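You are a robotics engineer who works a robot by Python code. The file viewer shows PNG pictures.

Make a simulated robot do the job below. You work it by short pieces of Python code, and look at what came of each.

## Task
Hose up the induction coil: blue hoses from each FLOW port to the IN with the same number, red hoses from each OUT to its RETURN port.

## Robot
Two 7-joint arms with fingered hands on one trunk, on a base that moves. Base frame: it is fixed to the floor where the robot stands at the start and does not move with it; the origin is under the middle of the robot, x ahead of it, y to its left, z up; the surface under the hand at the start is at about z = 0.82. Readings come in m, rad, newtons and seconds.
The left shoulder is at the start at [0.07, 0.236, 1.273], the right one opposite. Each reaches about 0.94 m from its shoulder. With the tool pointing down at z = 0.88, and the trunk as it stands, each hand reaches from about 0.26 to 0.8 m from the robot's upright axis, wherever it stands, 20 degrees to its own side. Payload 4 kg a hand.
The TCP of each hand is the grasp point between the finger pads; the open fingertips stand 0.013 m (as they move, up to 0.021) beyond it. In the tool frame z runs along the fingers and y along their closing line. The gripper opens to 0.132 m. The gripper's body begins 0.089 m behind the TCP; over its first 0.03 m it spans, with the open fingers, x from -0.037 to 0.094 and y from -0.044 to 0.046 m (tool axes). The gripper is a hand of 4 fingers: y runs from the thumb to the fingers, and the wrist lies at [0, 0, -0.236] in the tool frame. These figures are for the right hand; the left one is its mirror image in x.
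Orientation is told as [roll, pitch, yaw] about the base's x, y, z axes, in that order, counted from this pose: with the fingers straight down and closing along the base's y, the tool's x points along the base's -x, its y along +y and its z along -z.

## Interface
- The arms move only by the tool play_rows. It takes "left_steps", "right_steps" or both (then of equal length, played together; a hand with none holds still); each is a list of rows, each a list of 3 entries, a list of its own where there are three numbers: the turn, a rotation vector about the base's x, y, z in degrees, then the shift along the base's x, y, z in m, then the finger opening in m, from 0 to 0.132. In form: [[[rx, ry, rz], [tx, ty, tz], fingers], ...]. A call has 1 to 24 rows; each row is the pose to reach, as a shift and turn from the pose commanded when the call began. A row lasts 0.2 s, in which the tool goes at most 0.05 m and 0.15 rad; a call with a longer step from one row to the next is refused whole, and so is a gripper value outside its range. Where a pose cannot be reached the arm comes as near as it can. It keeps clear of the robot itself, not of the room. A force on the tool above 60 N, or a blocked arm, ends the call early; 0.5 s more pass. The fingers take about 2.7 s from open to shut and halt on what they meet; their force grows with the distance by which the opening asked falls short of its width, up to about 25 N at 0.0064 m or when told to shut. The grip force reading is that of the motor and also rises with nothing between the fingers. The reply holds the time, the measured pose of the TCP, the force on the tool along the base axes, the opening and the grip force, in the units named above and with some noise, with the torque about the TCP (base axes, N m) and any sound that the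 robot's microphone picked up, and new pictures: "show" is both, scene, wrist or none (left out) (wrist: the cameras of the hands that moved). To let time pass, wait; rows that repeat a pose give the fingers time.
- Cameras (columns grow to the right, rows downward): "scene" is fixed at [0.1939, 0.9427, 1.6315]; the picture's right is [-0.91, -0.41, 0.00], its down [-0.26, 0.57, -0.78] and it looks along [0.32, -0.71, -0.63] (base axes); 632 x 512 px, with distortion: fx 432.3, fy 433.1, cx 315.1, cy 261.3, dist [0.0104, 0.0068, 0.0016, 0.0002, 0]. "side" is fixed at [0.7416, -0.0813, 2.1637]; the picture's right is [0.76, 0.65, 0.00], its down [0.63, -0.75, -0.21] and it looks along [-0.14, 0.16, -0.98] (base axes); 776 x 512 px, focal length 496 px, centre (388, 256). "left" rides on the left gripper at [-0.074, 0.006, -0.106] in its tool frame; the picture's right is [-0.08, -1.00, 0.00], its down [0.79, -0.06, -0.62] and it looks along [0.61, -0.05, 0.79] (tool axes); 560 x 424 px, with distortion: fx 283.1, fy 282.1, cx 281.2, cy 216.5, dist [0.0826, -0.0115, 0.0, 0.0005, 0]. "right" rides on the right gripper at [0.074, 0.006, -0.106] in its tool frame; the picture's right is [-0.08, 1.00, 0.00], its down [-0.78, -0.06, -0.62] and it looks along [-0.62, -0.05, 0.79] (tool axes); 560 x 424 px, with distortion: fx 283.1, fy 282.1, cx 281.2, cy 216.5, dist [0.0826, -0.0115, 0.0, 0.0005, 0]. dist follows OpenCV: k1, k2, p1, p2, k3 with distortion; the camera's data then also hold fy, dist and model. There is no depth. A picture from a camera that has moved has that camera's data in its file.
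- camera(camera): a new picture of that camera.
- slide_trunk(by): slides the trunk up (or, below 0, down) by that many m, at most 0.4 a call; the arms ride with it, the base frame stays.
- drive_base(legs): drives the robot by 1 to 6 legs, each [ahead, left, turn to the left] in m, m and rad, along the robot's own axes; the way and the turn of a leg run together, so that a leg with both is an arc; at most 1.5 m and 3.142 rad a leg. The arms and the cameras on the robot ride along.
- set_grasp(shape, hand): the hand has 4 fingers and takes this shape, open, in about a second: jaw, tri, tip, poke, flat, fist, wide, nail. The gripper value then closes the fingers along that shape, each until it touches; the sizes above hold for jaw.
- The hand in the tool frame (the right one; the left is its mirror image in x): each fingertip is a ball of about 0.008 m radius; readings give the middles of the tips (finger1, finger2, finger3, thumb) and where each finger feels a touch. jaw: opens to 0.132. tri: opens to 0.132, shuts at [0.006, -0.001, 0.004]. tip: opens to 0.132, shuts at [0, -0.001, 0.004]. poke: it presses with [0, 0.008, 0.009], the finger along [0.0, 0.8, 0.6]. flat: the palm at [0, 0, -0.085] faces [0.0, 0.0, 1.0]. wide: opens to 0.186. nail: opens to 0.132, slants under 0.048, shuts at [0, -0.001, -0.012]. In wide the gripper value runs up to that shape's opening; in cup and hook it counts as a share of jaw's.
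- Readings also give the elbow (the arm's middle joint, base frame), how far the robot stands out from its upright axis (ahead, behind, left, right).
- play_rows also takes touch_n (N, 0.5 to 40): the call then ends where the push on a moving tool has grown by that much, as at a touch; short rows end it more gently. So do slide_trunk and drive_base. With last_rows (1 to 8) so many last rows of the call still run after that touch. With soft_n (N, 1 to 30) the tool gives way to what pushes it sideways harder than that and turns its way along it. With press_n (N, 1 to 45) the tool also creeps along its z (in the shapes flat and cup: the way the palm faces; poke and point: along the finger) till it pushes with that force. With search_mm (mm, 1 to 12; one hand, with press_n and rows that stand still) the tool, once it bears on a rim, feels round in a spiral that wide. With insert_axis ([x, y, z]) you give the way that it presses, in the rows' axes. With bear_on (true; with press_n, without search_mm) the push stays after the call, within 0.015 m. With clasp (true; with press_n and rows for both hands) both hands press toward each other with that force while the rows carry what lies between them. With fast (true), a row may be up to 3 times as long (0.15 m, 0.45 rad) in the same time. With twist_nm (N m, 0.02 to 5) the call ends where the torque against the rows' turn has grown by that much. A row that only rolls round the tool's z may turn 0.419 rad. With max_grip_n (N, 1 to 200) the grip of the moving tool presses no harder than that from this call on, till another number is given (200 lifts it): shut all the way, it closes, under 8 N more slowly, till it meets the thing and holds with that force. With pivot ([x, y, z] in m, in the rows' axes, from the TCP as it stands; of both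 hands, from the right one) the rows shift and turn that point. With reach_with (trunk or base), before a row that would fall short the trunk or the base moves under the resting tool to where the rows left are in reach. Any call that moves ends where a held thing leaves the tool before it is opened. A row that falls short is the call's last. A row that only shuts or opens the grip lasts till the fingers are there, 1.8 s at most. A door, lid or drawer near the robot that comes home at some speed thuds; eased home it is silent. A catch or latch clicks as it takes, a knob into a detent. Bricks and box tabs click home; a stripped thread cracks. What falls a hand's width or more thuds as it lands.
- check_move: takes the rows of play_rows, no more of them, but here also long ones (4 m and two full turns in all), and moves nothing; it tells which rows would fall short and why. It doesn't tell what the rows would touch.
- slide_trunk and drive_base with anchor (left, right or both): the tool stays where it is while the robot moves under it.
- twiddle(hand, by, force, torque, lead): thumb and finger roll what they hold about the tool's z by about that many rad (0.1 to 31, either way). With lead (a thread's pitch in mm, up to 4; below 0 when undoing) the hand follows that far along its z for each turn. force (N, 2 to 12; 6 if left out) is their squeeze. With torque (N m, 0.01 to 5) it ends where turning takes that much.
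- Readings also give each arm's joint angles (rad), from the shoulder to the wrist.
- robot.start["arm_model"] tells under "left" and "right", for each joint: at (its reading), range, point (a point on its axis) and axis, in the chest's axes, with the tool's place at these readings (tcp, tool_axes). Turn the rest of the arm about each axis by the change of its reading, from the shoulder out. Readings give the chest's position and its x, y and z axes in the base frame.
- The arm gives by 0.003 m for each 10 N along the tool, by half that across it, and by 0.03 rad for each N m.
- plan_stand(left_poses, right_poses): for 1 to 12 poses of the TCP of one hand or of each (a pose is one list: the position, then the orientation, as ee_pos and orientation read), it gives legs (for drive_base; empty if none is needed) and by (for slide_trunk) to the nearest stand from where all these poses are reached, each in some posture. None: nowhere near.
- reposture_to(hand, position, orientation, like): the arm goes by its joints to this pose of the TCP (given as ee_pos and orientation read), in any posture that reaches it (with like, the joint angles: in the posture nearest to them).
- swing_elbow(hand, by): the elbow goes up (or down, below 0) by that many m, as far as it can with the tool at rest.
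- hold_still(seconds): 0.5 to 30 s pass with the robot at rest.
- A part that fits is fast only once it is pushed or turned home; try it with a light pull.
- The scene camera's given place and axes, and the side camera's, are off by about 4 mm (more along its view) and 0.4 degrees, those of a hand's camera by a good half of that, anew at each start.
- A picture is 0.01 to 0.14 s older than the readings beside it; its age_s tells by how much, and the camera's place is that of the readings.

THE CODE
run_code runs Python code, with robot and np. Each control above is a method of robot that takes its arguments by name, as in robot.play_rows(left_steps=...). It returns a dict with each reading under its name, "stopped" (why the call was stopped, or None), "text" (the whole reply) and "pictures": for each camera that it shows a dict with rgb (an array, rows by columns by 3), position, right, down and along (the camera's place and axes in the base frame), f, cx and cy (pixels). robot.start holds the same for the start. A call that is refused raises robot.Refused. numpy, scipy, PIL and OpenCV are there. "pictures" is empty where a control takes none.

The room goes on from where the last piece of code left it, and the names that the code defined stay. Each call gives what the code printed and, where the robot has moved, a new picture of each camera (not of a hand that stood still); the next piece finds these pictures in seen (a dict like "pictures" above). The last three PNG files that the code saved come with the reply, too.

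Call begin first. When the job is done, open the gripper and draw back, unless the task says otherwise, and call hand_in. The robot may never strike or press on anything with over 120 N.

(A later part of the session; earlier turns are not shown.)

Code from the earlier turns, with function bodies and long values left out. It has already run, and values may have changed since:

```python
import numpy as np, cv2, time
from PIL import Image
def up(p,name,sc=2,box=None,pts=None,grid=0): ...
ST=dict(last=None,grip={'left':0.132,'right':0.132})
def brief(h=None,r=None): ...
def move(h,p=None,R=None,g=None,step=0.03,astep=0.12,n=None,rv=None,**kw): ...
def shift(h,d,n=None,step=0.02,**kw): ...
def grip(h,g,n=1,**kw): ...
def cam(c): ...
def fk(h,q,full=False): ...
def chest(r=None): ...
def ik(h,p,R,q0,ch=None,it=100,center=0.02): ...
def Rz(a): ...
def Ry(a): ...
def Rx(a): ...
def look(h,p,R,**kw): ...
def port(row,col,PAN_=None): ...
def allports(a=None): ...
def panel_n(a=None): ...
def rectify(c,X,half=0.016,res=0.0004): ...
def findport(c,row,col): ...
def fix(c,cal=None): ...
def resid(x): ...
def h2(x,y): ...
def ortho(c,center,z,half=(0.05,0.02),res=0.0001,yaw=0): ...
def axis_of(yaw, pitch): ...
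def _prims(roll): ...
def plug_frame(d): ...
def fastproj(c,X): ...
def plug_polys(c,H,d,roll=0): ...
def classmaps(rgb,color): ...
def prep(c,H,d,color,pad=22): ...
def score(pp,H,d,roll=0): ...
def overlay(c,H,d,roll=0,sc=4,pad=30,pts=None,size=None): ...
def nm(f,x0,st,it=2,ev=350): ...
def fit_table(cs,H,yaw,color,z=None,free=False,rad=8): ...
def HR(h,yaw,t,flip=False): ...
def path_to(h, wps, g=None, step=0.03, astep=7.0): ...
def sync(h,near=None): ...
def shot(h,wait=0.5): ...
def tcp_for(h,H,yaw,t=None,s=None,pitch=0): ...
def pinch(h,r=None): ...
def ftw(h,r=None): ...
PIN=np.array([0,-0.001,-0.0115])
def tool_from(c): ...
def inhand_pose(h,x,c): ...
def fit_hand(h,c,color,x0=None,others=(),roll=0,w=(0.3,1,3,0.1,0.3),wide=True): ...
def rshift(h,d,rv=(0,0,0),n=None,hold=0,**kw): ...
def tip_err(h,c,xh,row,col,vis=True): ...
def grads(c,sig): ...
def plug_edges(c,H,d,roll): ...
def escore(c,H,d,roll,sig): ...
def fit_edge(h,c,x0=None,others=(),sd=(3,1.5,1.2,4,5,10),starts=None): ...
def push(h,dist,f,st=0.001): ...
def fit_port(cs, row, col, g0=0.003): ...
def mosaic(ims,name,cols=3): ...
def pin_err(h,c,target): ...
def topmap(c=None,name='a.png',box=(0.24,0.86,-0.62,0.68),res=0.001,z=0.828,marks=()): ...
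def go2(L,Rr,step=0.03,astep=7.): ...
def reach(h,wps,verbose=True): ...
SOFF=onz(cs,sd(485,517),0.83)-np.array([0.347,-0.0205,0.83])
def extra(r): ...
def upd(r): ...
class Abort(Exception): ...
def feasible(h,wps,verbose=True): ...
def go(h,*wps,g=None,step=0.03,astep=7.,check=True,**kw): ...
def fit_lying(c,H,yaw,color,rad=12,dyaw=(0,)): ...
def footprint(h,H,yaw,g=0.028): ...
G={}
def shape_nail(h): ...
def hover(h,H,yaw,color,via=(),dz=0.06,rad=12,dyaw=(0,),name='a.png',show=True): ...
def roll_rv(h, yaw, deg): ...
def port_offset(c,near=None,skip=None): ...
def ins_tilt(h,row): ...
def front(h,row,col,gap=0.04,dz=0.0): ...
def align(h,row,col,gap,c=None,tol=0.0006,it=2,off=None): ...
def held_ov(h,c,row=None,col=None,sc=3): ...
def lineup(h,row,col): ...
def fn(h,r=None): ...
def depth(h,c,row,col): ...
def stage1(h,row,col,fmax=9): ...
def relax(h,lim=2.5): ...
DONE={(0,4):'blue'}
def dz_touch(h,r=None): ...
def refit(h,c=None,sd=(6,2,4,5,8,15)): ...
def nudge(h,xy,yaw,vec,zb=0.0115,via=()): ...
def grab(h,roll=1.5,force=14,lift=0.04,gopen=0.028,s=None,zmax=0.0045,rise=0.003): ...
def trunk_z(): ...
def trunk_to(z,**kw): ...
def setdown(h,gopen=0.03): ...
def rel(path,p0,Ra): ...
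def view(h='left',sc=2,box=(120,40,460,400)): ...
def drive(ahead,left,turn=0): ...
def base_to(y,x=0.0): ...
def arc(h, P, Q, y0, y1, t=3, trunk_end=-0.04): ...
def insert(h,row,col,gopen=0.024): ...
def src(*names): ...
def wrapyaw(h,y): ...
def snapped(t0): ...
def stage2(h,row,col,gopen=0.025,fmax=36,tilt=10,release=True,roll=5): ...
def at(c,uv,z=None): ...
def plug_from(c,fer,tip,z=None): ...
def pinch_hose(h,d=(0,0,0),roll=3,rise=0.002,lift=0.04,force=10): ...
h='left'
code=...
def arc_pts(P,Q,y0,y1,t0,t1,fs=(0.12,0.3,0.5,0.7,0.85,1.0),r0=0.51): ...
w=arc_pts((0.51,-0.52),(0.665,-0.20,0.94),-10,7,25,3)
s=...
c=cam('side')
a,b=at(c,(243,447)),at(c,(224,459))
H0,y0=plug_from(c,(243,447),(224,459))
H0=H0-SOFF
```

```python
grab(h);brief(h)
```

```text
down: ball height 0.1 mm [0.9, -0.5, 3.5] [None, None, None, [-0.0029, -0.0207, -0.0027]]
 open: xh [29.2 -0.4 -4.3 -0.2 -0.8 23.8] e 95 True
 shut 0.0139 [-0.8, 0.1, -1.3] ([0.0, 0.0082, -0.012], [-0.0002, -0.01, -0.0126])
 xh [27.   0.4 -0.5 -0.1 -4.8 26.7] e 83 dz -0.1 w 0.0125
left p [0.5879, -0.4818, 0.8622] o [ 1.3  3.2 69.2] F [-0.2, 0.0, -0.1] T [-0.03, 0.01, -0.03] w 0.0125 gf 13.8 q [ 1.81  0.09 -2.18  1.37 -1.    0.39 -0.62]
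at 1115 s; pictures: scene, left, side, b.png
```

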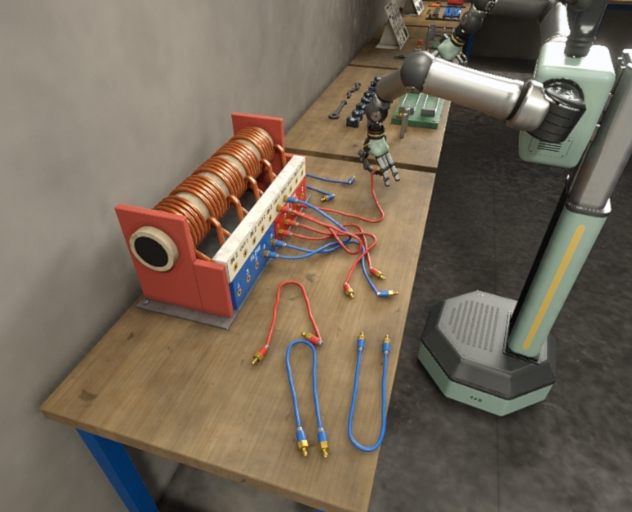

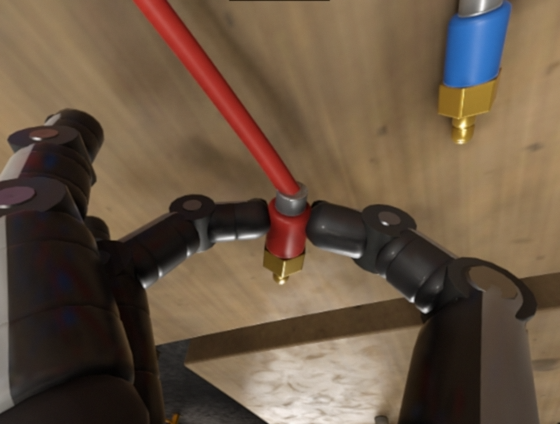

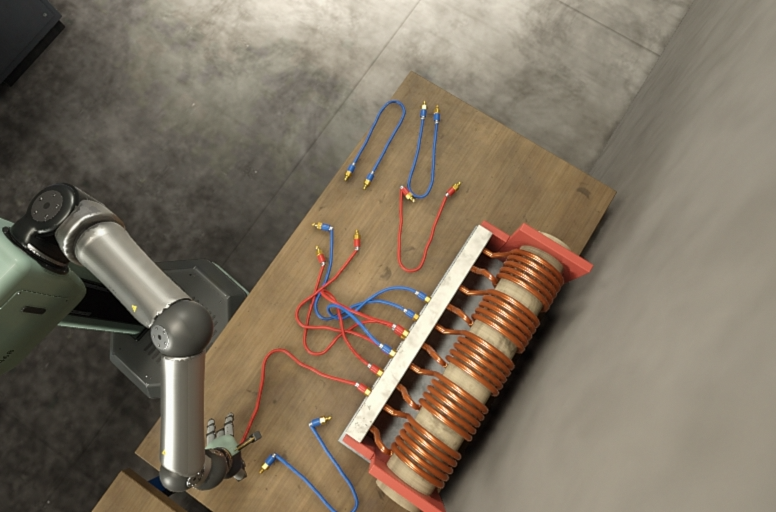

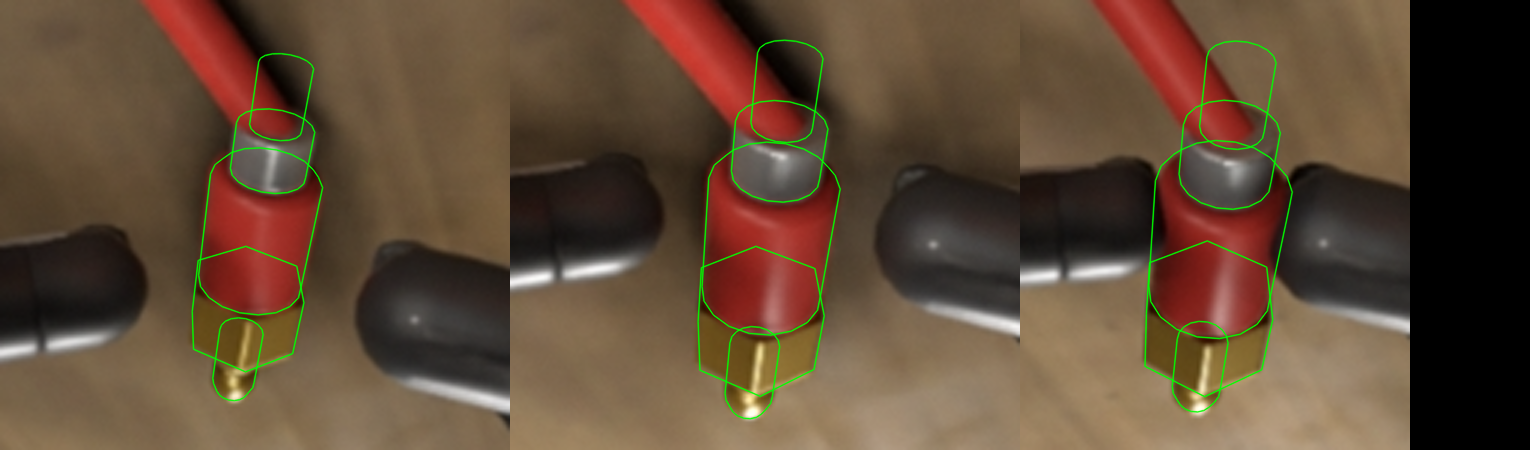

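```python
code='''
def refit(h,c=None,sd=(6,2,4,5,8,15)):
    c=c or shot(h);x0=G[h]['xh'].copy();sd=list(sd);dz=dz_touch(h,c['r']);w=c['r'][h+'_grip_width']
    if dz is not None and dz>-2.5: dz=None;x0[2]=G[h].get('dz0',-4.5);sd[2]=0.5
    elif dz is not None:
        G[h].setdefault('dzs',[]).append(dz);dz=float(np.mean(G[h]['dzs'][-3:]));x0[0]-=(dz-x0[2])*1.0;x0[2]=dz;sd[2]=0.3
    xh,v=fit_edge(h,c,x0,sd=sd);G[h]['xh']=xh
    print(' xh',np.round(xh,1),'e %.0f'%v,'dz',None if dz is None else round(dz,1),'w',w);return overlay(c,*inhand_pose(h,xh,c),roll=xh[5],sc=3,size=(130,150))
'''
open('lib22.py','w').write(code);exec(code)
G[h]['dzs']=[];G[h]['xh']=np.array([30,0.4,-4.4,0,-1,26.]);ims=[refit(h)]
go(h,([0.57,-0.42,0.98],-95,3),([0.56,-0.27,1.06],-45,3),step=0.02,astep=5);ims.append(refit(h))
go(h,([0.57,-0.14,1.06],5,3),step=0.02,astep=5);ims.append(refit(h))
go(h,front(h,1,7,0.03,0.025),step=0.015);ims.append(refit(h));mosaic(ims,'b.png',4);brief(h)
```

```text
xh [30.6  0.8 -4.5 -0.2 -2.4 24.6] e 92 dz None w 0.0125
 xh [30.5  0.8 -4.5 -0.  -2.3 23.4] e 82 dz None w 0.0125
 xh [30.8  1.1 -4.6 -0.8 -2.7 28.3] e 127 dz None w 0.0125
 xh [30.5  1.1 -4.2 -0.6 -3.5 28.5] e 104 dz None w 0.0126
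left p [0.6719, -0.1186, 0.9731] o [  -0.3    5.4 -172.2] F [0.1, 0.3, -1.0] T [-0.01, -0.02, 0.0] w 0.0126 gf 13.3 q [ 2.02  0.65 -2.3   1.22 -1.19  0.42  0.69]
at 1126 s; pictures: scene, left, side, b.png
```

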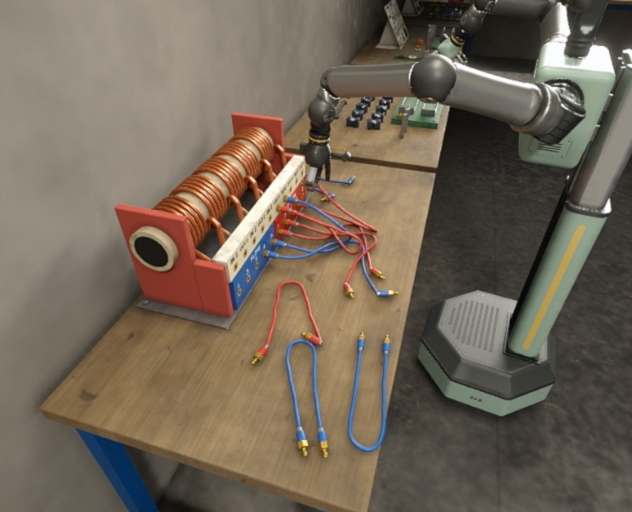

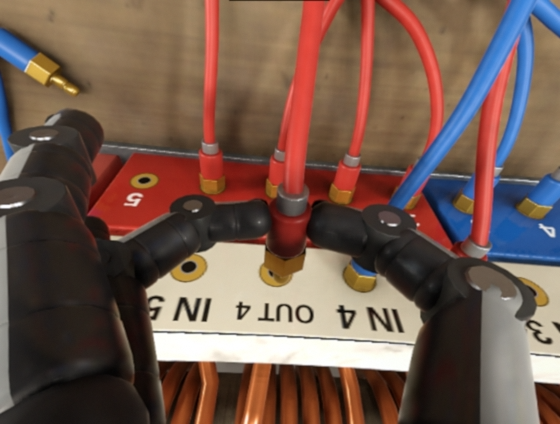

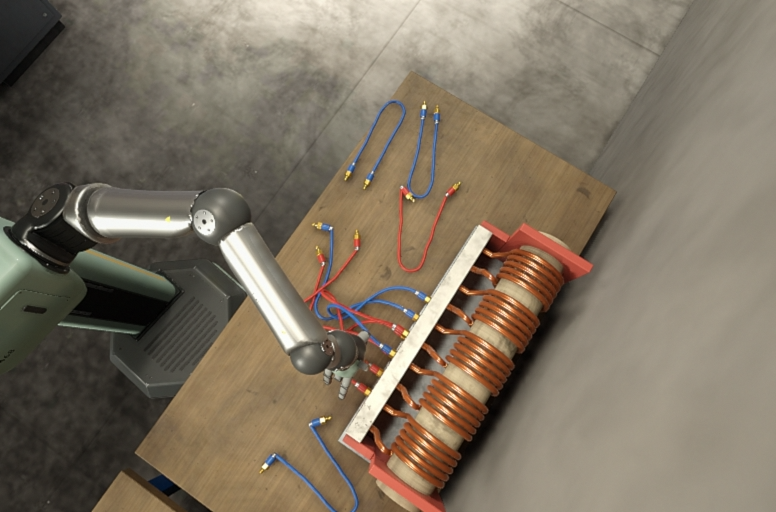

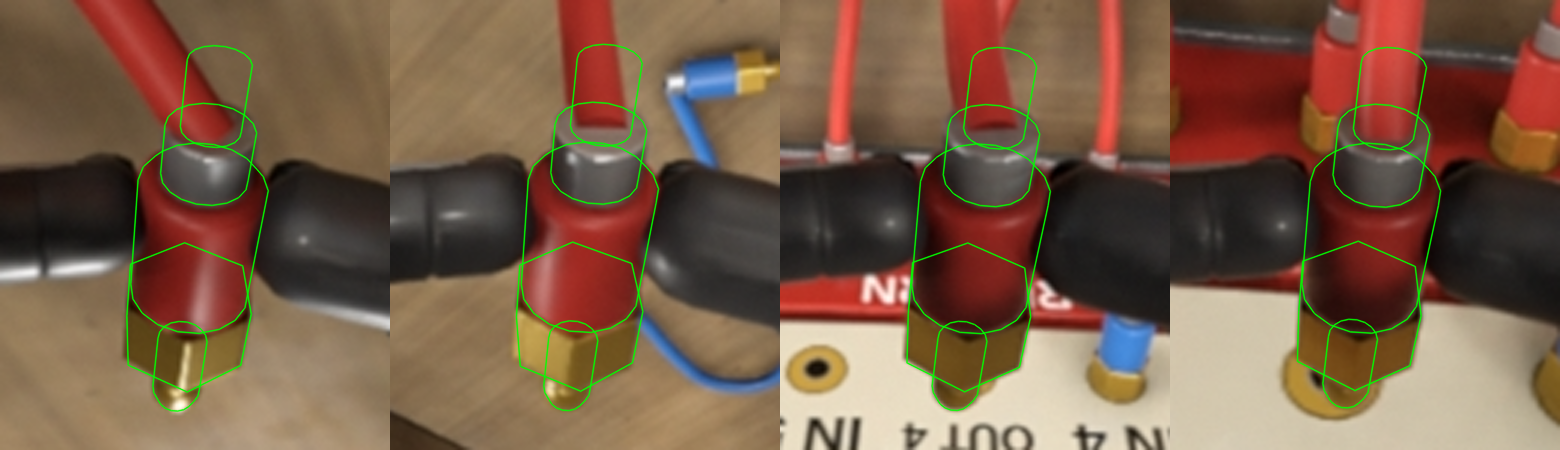

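```python
insert(h,1,7);brief(h)
```

```text
xh [30.4  1.1 -4.1 -0.7 -3.8 30.6] e 103 dz None w 0.0126
 aligned 0.016 [-1.   0.9 -0.3] ang 0.6 off [ 0.1 -1.  -0.5] 2
 xh [30.5  1.2 -4.3 -0.7 -3.9 27.9] e 102 dz None w 0.0126
 aligned 0.004 [ 0.2  0.1 -0.1] ang 0.5 off [ 0.  -0.4  0.8] 1
 stage1 [(2.7, -0.2), (5.3, 0.2), (9.0, 2.2), (10.5, 4.7), (12.9, 4.9)] [12.9 -0.4 -1.7] [-3.6, -1.3, -0.1]
 released: gap,yaw,pitch [9.  0.1 1.5]
  > heard: snap
 stage2 [(59.2, 0.0), (55.6, 4.4), (53.5, 11.9), (52.2, 19.8), (48.1, 16.6), 21.6] [None, None, None, [0.0051, -0.0055, -0.0044]]
 after: snap True gap,yaw,pitch [-1.  -0.3  3. ]
left p [0.6833, -0.1179, 1.022] o [   5.2   10.3 -172. ] F [-0.4, 0.4, -0.1] T [0.01, 0.01, -0.02] w 0.0218 gf 0.1 q [ 2.06  0.74 -2.17  1.25 -1.23  0.39  0.64]
at 1152 s; pictures: scene, left, side, b.png
```

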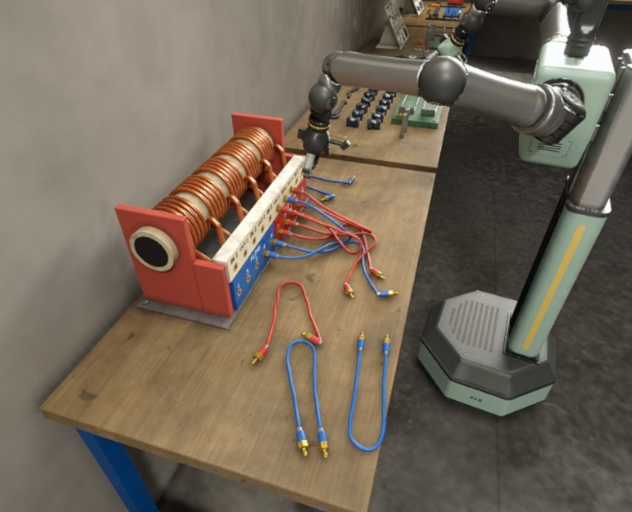

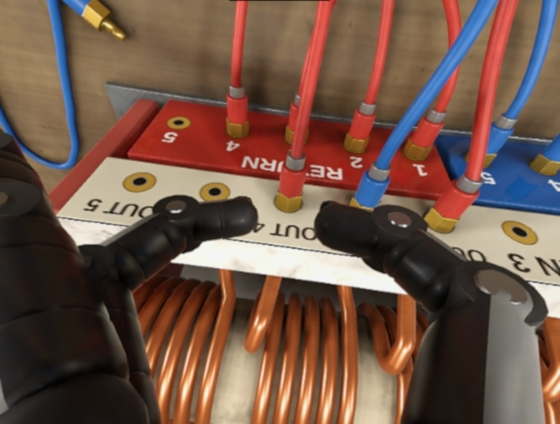

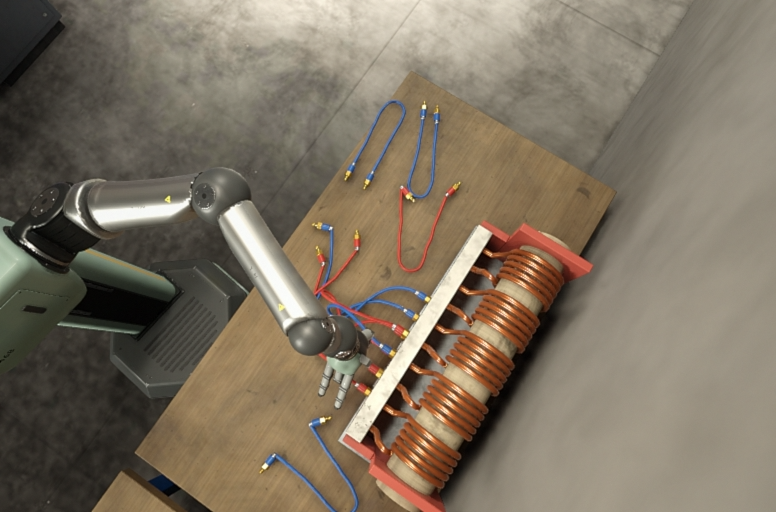

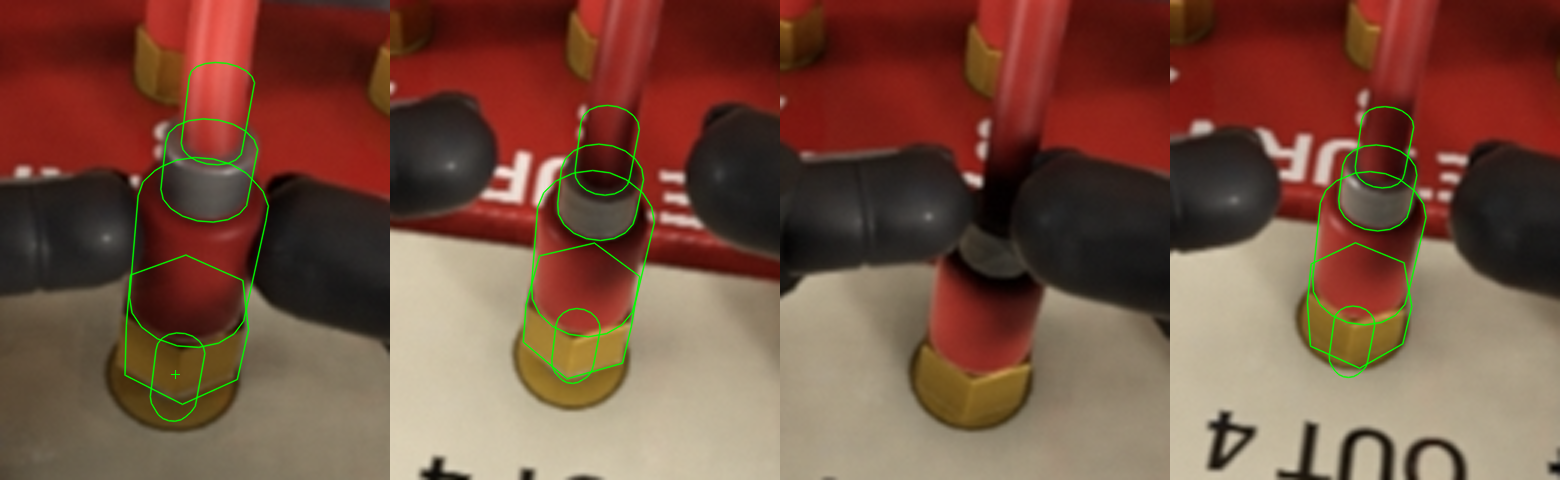

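```python
go(h,([0.66,-0.12,1.06],7,10),([0.54,-0.12,1.08],10,15))
trunk_to(0.02)
base_to(0.0,0.0)
topmap(None,'a.png',box=(0.24,0.86,-0.68,0.68),res=0.0009);brief()
```

```text
base [0.0038, -0.0035, 0.004]
left p [0.5272, 0.3813, 1.1397] o [   0.1   14.8 -170.2] F [0.9, 0.2, 0.4] T [-0.07, 0.03, -0.03] w 0.0219 gf 0.2 q [ 2.44  1.06 -2.2   1.95 -1.42  0.2   0.98]
right p [0.5039, -0.4559, 1.1719] o [ -0.4 -31.9 -24.7] F [0.1, -0.6, 0.2] T [0.0, -0.01, 0.01] w 0.022 gf 0.0 q [ 2.82  1.29 -2.47  2.17 -1.48 -0.1   1.18]
at 1158 s; pictures: scene, right, left, side, a.png
```

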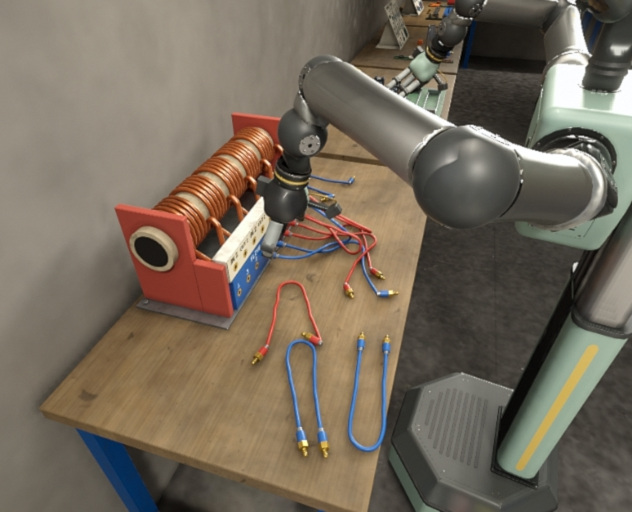

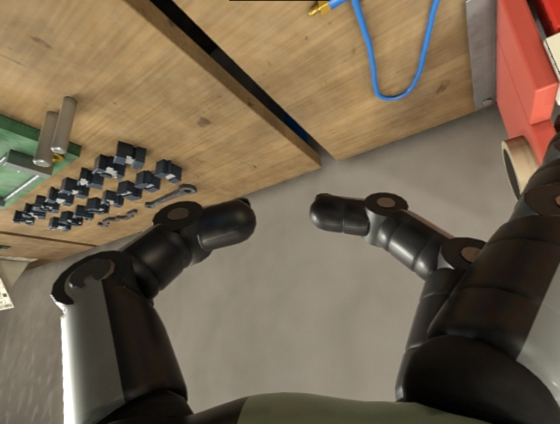

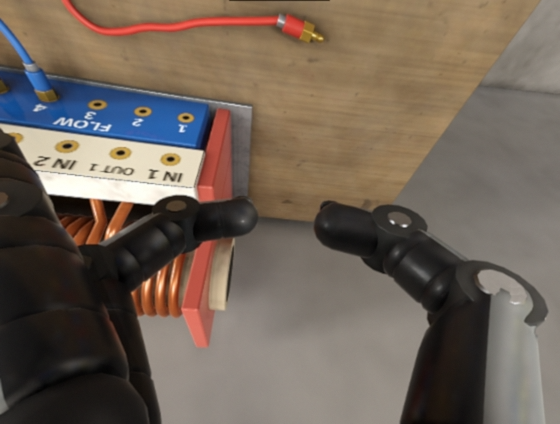

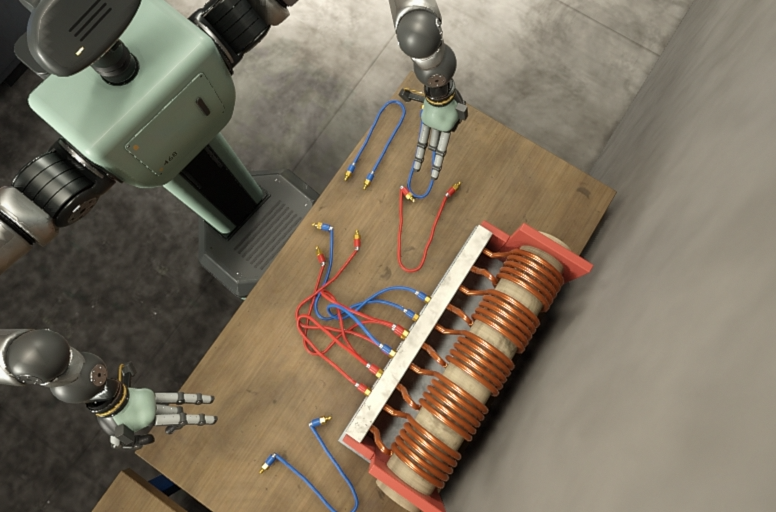

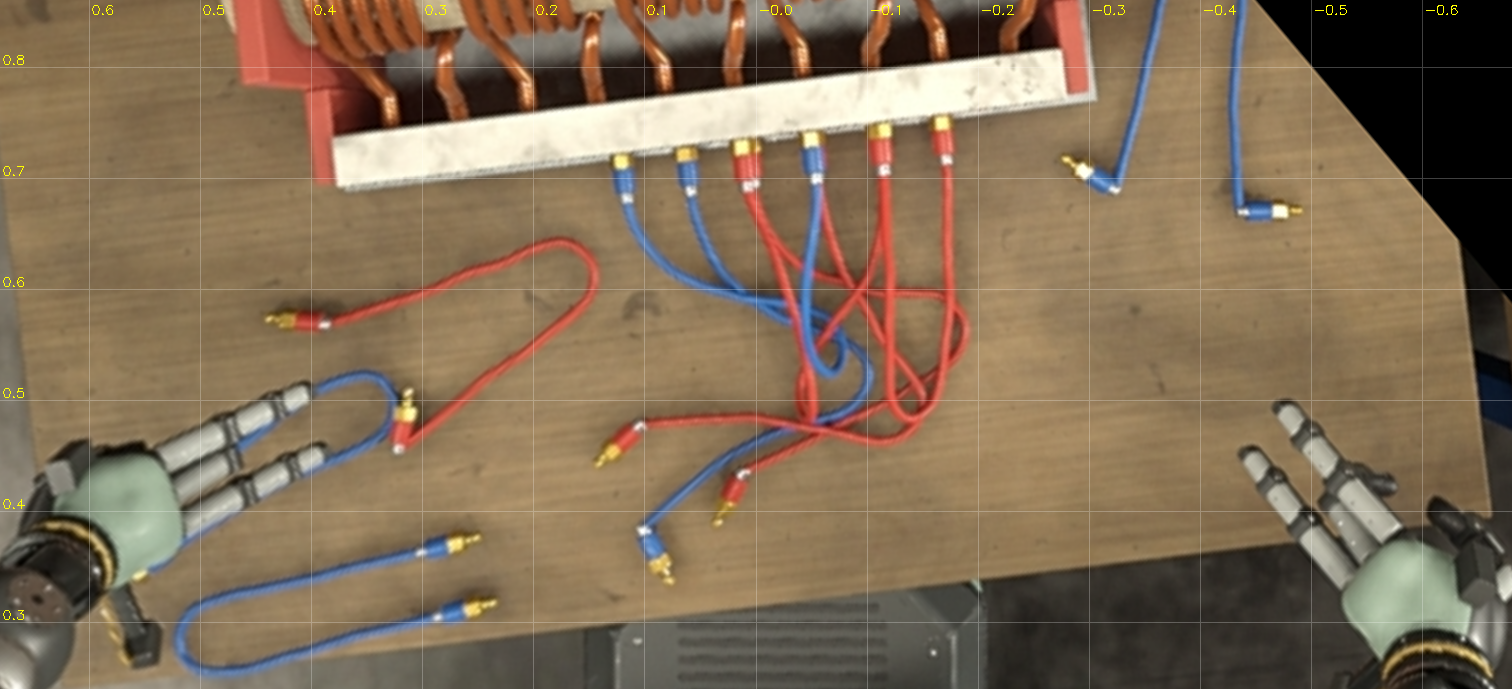

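```python
trunk_to(-0.04);sync('left');sync('right')
f=hover('left',(0.573,0.424),86,'red');brief('left')
```

```text
hover [0.572  0.4226 0.8293] yaw 83.1 pitch 3.5 roll 1.7 v 1144 e 61
left p [0.572, 0.3948, 0.8774] o [ -0.2   3.3 -93.9] F [1.2, 0.3, 0.0] T [0.0, 0.0, -0.02] w 0.0255 gf 0.0 q [ 1.86  0.84 -2.2   1.49 -1.21  0.18  2.13]
at 1163 s; pictures: scene, right, left, side, a.png
```

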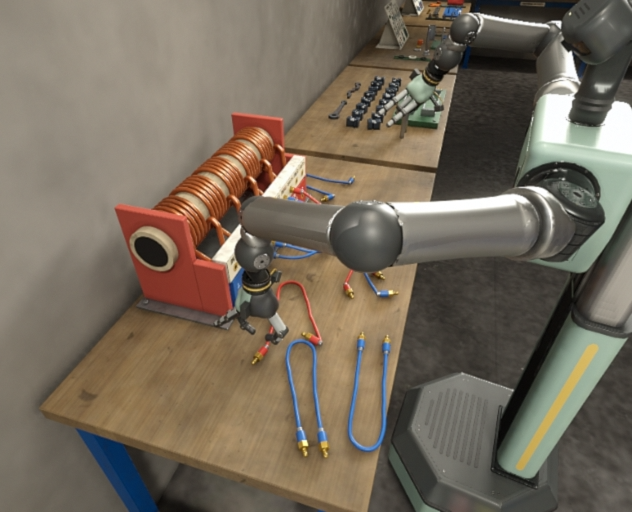

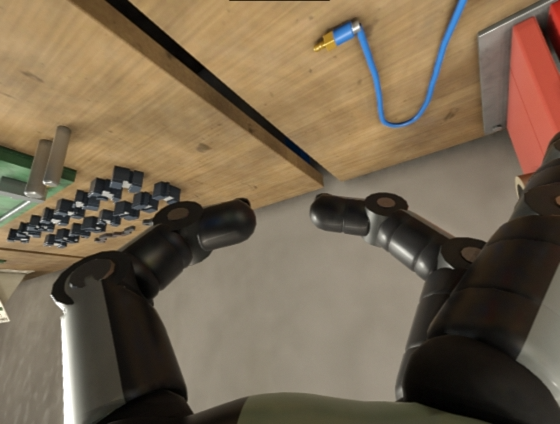

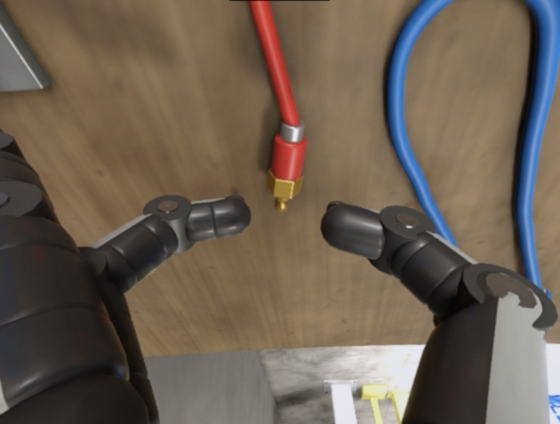

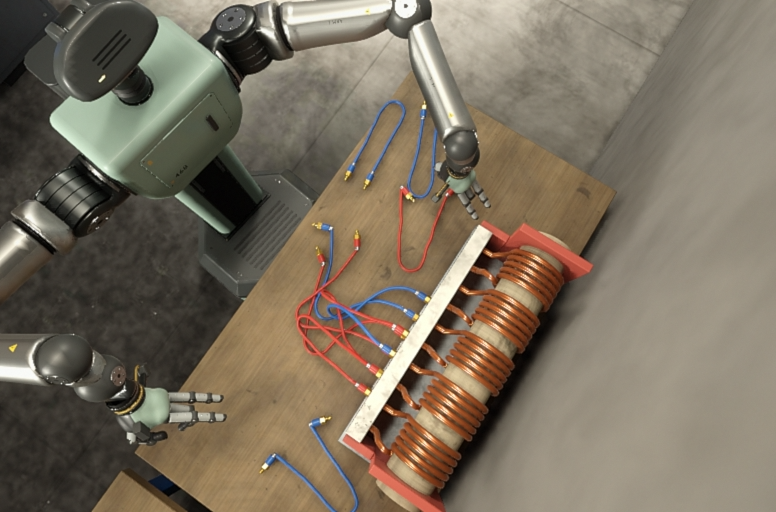

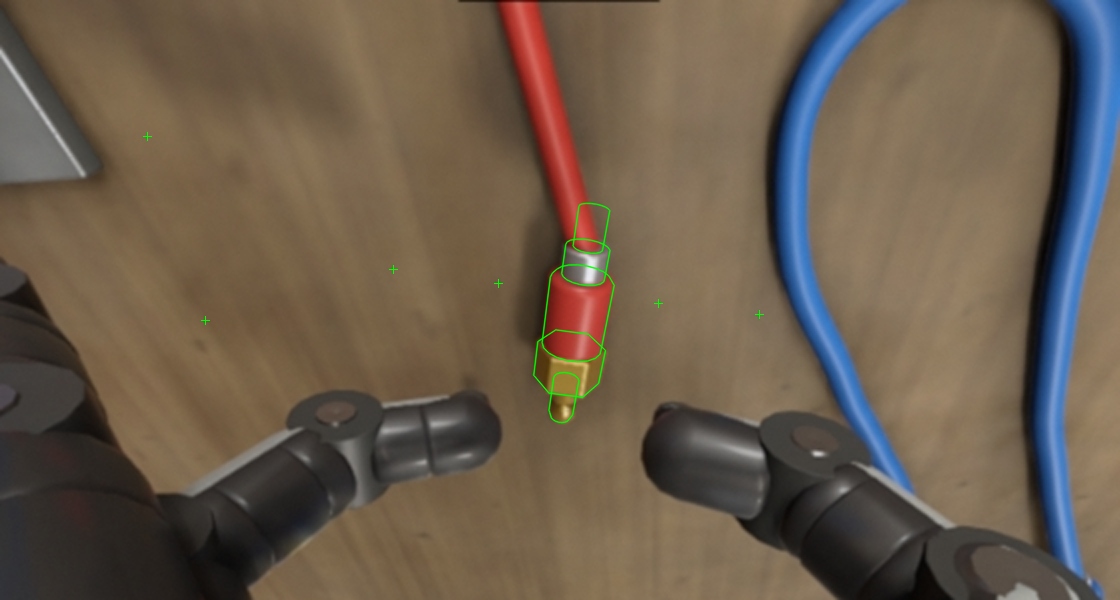

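```python
h='left';grab(h);brief(h)
go(h,([0.57,0.36,0.98],60,8),([0.56,0.32,1.08],20,20),step=0.015,astep=5)
trunk_to(0.18);sync(h);sync('right')
go(h,([0.52,0.30,1.43],10,30),step=0.012,astep=4)
brief(h);refit(h);
```

```text
down: ball height 0.4 mm [0.1, 0.1, 3.9] [None, None, None, [-0.0013, -0.0233, -0.003]]
 open: xh [29.7 -0.  -4.2 -0.  -0.6  6.1] e 98 True
 shut 0.014 [-0.2, 0.0, 1.5] ([0.0004, 0.0077, -0.0079], [-0.0002, -0.012, -0.008])
 xh [27.9  1.1 -5.3  0.1 -1.5 -1.2] e 71 dz -5.0 w 0.0096
left p [0.5692, 0.3929, 0.8629] o [  1.7   3.2 -95.9] F [0.0, -0.8, -0.9] T [-0.01, -0.01, 0.02] w 0.0096 gf 14.2 q [ 1.82  0.88 -2.15  1.52 -1.18  0.11  2.1 ]
left p [0.5192, 0.2999, 1.4304] o [   0.1   30.1 -170.1] F [-0.6, 0.2, -0.9] T [0.03, -0.02, -0.03] w 0.0092 gf 13.8 q [ 2.71  0.92 -2.11  2.13 -1.43  0.25  1.27]
 xh [28.3  1.6 -5.4  0.2 -1.2 -5.5] e 94 dz -5.3 w 0.0092
at 1188 s; pictures: scene, right, left, side, b.png
```

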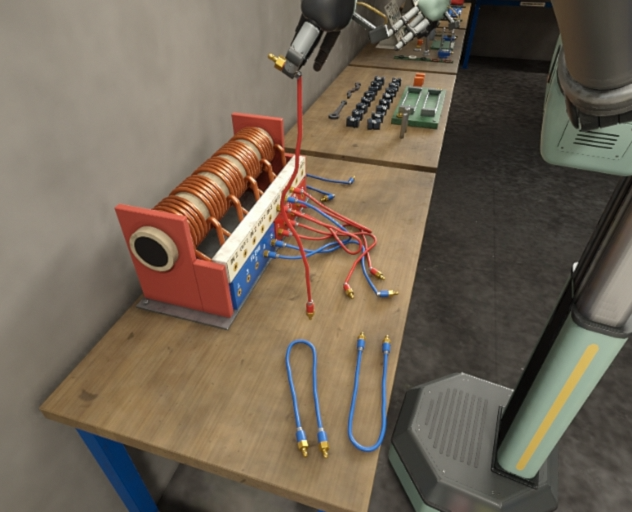

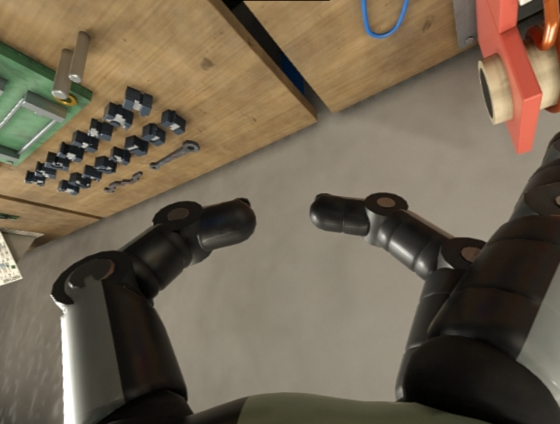

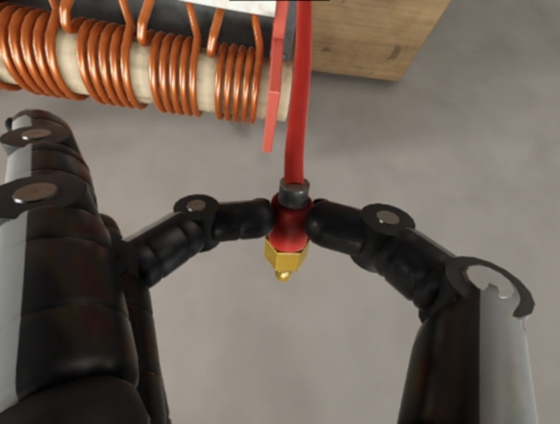

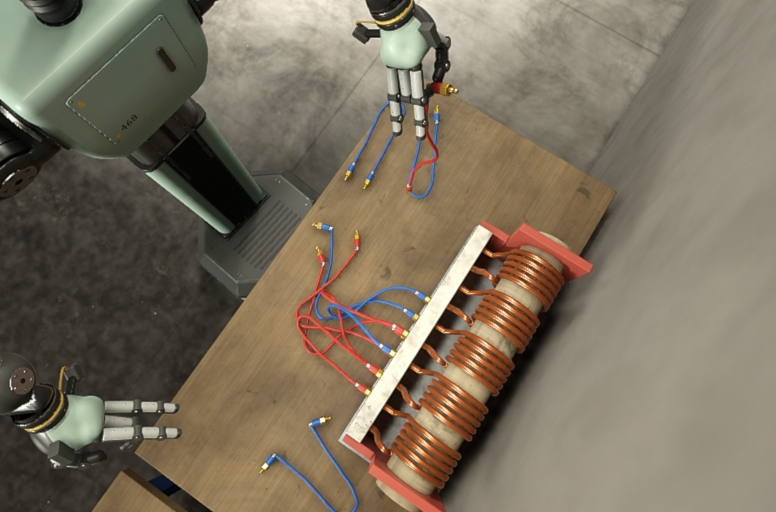

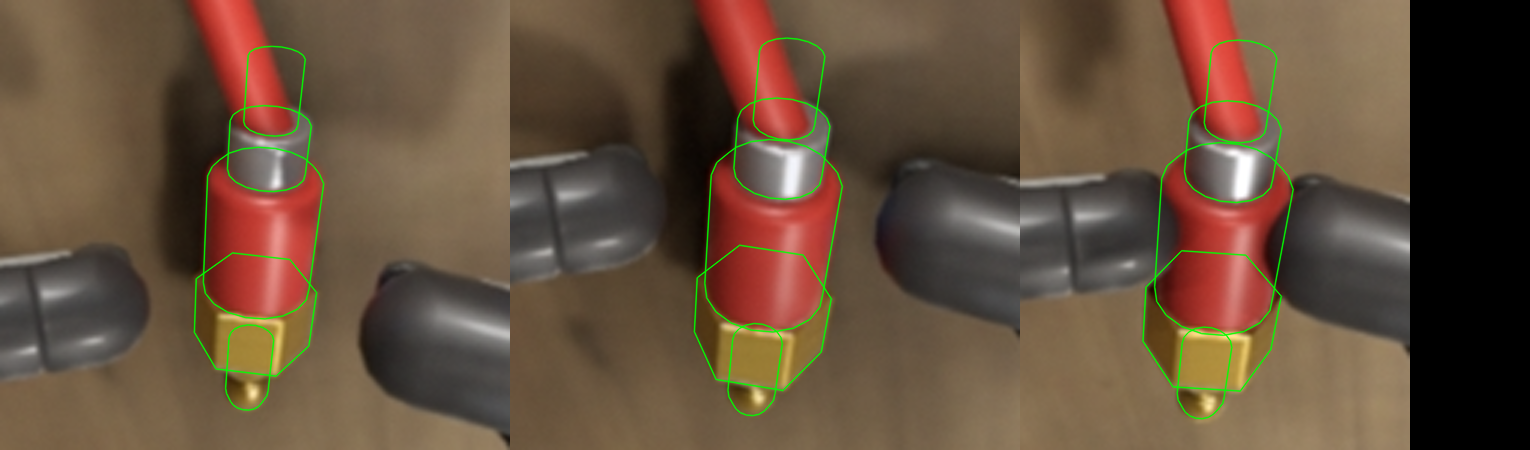

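```python
go(h,([0.48,0.15,1.45],-10,33),step=0.012,astep=4)
base_to(-0.52,0.03)
go(h,([0.505,-0.56,1.41],-10,30),step=0.012,astep=4)
upd(robot.hold_still(seconds=3))
w=arc_pts((0.495,-0.56),(0.672,-0.245,0.94),-10,7,25,3)
go(h,([0.50,-0.56,1.35],-10,25),*w[:4],step=0.015,astep=4)
trunk_to(-0.03,anchor='left');sync('right');sync(h)
go(h,*w[4:],step=0.015,astep=4)
refit(h);go(h,front(h,0,9,0.03,0.02),step=0.012)
c=shot(h);Image.fromarray(refit(h,c)).save('b.png');brief()
```

```text
base [0.032, -0.5214, -0.005]
 xh [28.5  1.2 -5.4 -0.8 -1.  -1.7] e 63 dz -5.4 w 0.009
 xh [28.8  1.3 -5.7 -0.1 -0.7 -3.3] e 59 dz -5.8 w 0.009
left p [0.6867, -0.2304, 0.8826] o [  -0.3    3.4 -172.7] F [-0.1, 0.3, -0.3] T [0.0, -0.04, 0.0] w 0.009 gf 14.0 q [ 1.79  0.51 -2.2   1.23 -1.09  0.3   0.87]
right p [0.53, -0.9745, 1.1197] o [ -0.1 -32.  -24.9] F [-0.4, 0.1, -0.1] T [-0.03, 0.01, 0.0] w 0.022 gf 0.0 q [ 2.83  1.29 -2.48  2.18 -1.48 -0.1   1.18]
at 1225 s; pictures: scene, right, left, side, b.png
```

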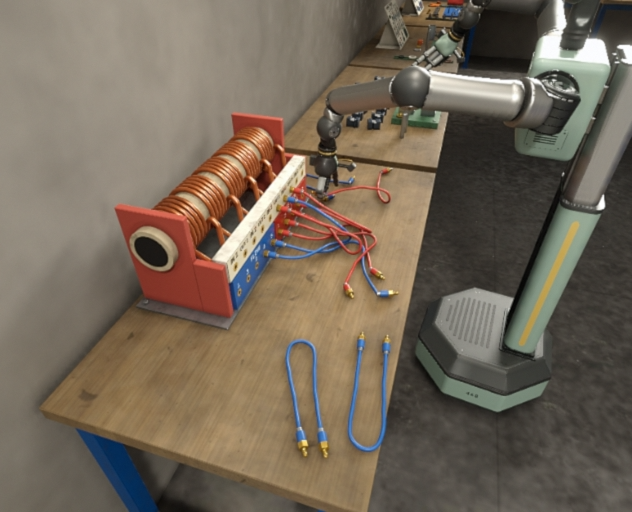

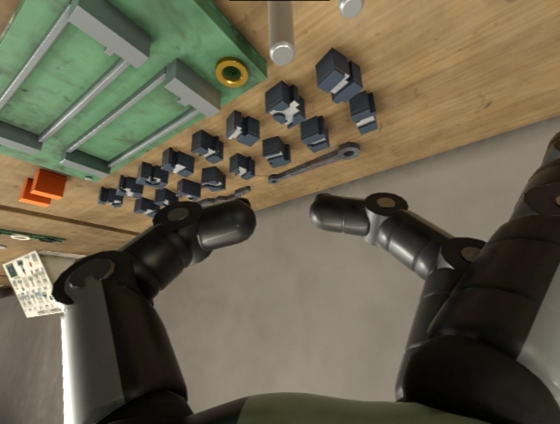

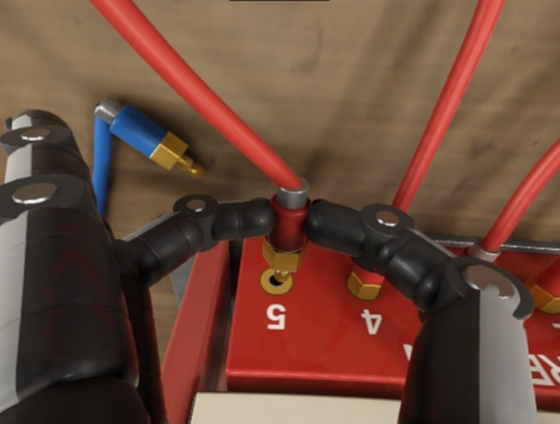

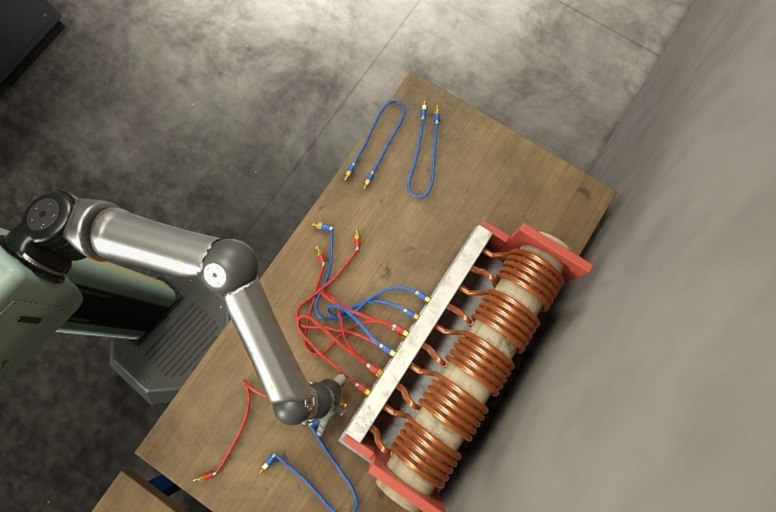

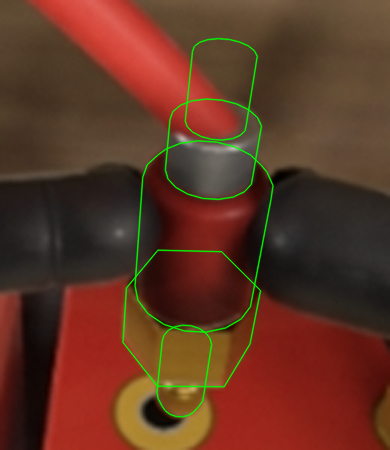

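```python
insert(h,0,9);brief(h)
go(h,([0.67,-0.25,1.02],7,10),([0.60,-0.20,1.05],7,10))
topmap(None,'a.png',box=(0.28,0.86,-0.72,0.2),res=0.0008);
```

```text
xh [28.9  1.3 -5.9 -0.2 -0.7 -3.7] e 59 dz -5.9 w 0.009
 aligned 0.016 [ 0.9 -0.1  0.2] ang 0.5 off [0. 0. 0.] 0
 xh [28.9  1.3 -5.9 -0.7 -1.4 -0.6] e 50 dz -5.9 w 0.009
 aligned 0.004 [-0.7 -0.4  0.8] ang 0.6 off [0. 0. 0.] 0
 stage1 [(2.7, 0.1), (6.5, 1.3), (7.6, 5.4), (9.7, 5.5), (11.2, 6.1)] [11.2  0.7  1.1] [-5.6, 0.4, -0.4]
 released: gap,yaw,pitch [-1.1  1.7  6.6]
 stage2 [(56.0, -0.6), (55.5, 6.4), (54.0, 16.1), (51.2, 21.5), (52.5, 27.2), (51.8, 33.3), (50.4, 38.3)] [None, None, None, [0.0049, -0.0055, -0.0039]]
 after: snap False gap,yaw,pitch [-0.9 -1.1  6.3]
Traceback (most recent call last):
  File "code113", line 1, in <module>
    insert(h,0,9);brief(h)
    ~~~~~~^^^^^^^
  File "code72", line 3, in insert
    lineup(h,row,col);stage1(h,row,col);stage2(h,row,col,gopen);sync(h)
                                        ~~~~~~^^^^^^^^^^^^^^^^^
Abort: no snap
at 1254 s; pictures: scene, left, side, b.png
```

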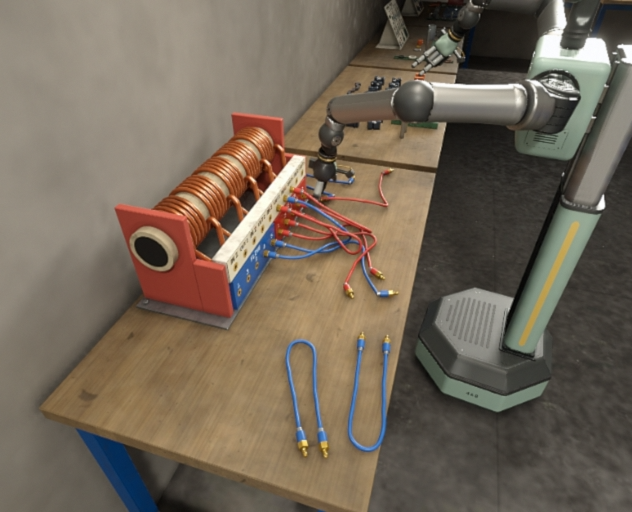

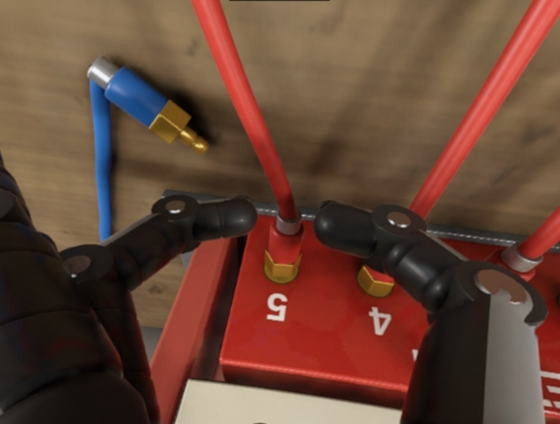

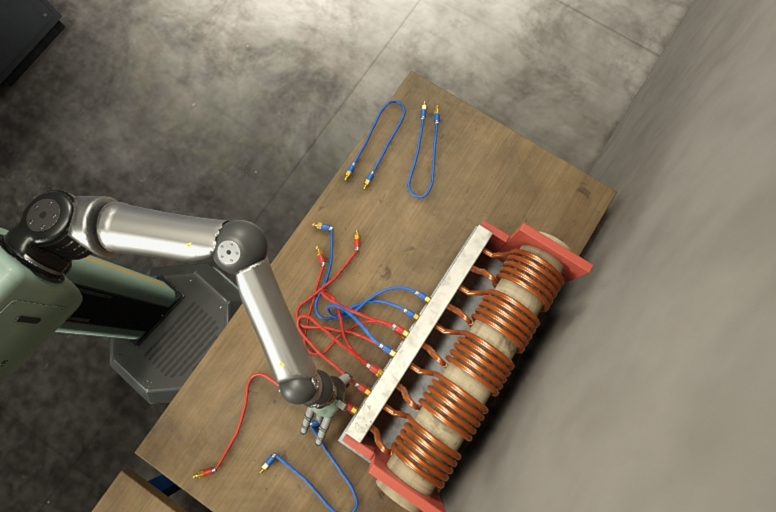

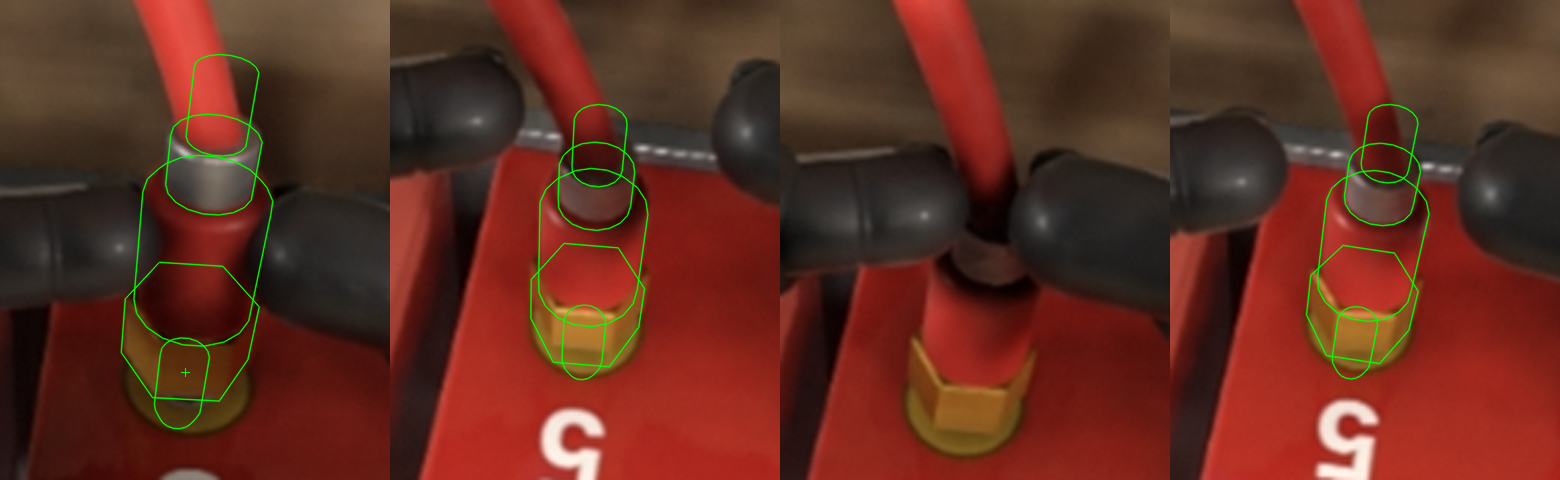

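```python
code='''
def repush(h,row,col,gap=5.,zlo=-0.002,zup=0.003,fmax=42,du=0.):
    n,u=panel_n();X=port(row,col)+G[h].get('off',0)+u*du;t0=ST['last']['clock'];ims=[]
    c=shot(h,0);p,R=tool_from(c);rshift(h,X-n*(gap/1000+0.055)+[0,0,zlo]-(p+R@PIN))
    r=grip(h,0.005,2,max_grip_n=22);extra(r);r=rshift(h,[0,0,zup],n=2,hold=1);log=[]
    ims.append(up(shot(h,0),None,3,(215,150,345,310)))
    for k in range(13):
        r=rshift(h,n*(0.005 if fn(h)<12 else 0.003),n=3,hold=2);extra(r);c=shot(h,0);p,R=tool_from(c);s_=(X-p-R@PIN)@n*1000;F=fn(h,r);log.append((round(float(s_),1),round(float(F),1),r.get(h+'_mean force',r[h+'_force'])))
        if snapped(t0) or F>fmax or s_<38: break
    if not snapped(t0): r=upd(robot.hold_still(seconds=1.0));extra(r)
    elif F<26: r=rshift(h,n*0.002,n=2,hold=2);extra(r)
    print(' repush',log,r.get(h+'_touch'));ims.append(up(c,None,3,(215,150,345,310)))
    relax(h,6);r=grip(h,0.022,1);r=rshift(h,-n*0.008+[0,0,0.012],n=3);extra(r)
    c=shot(h);ims.append(up(c,None,3,(215,150,345,310)));mosaic(ims,'b.png',4)
    if not snapped(t0): raise Abort('no snap')
    DONE[(row,col)]=G[h]['color'];r=rshift(h,-n*0.01+[0,0,0.06]);extra(r);sync(h)
'''
open('lib23.py','w').write(code);exec(code)
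repush(h,0,9)
```

```text
> heard: snap
 repush [(56.7, 1.1, [-1.02, -0.52, -0.37]), (53.1, 2.3, [-2.21, -0.6, -0.12]), (50.9, 12.6, [-12.59, -0.96, 0.72]), (50.9, 20.0, [-19.76, -2.8, 0.37]), (46.7, 18.9, [-18.89, -1.34, 0.79])] [None, None, None, [0.0049, -0.0056, -0.0041]]
at 1269 s; pictures: scene, left, side, b.png
```

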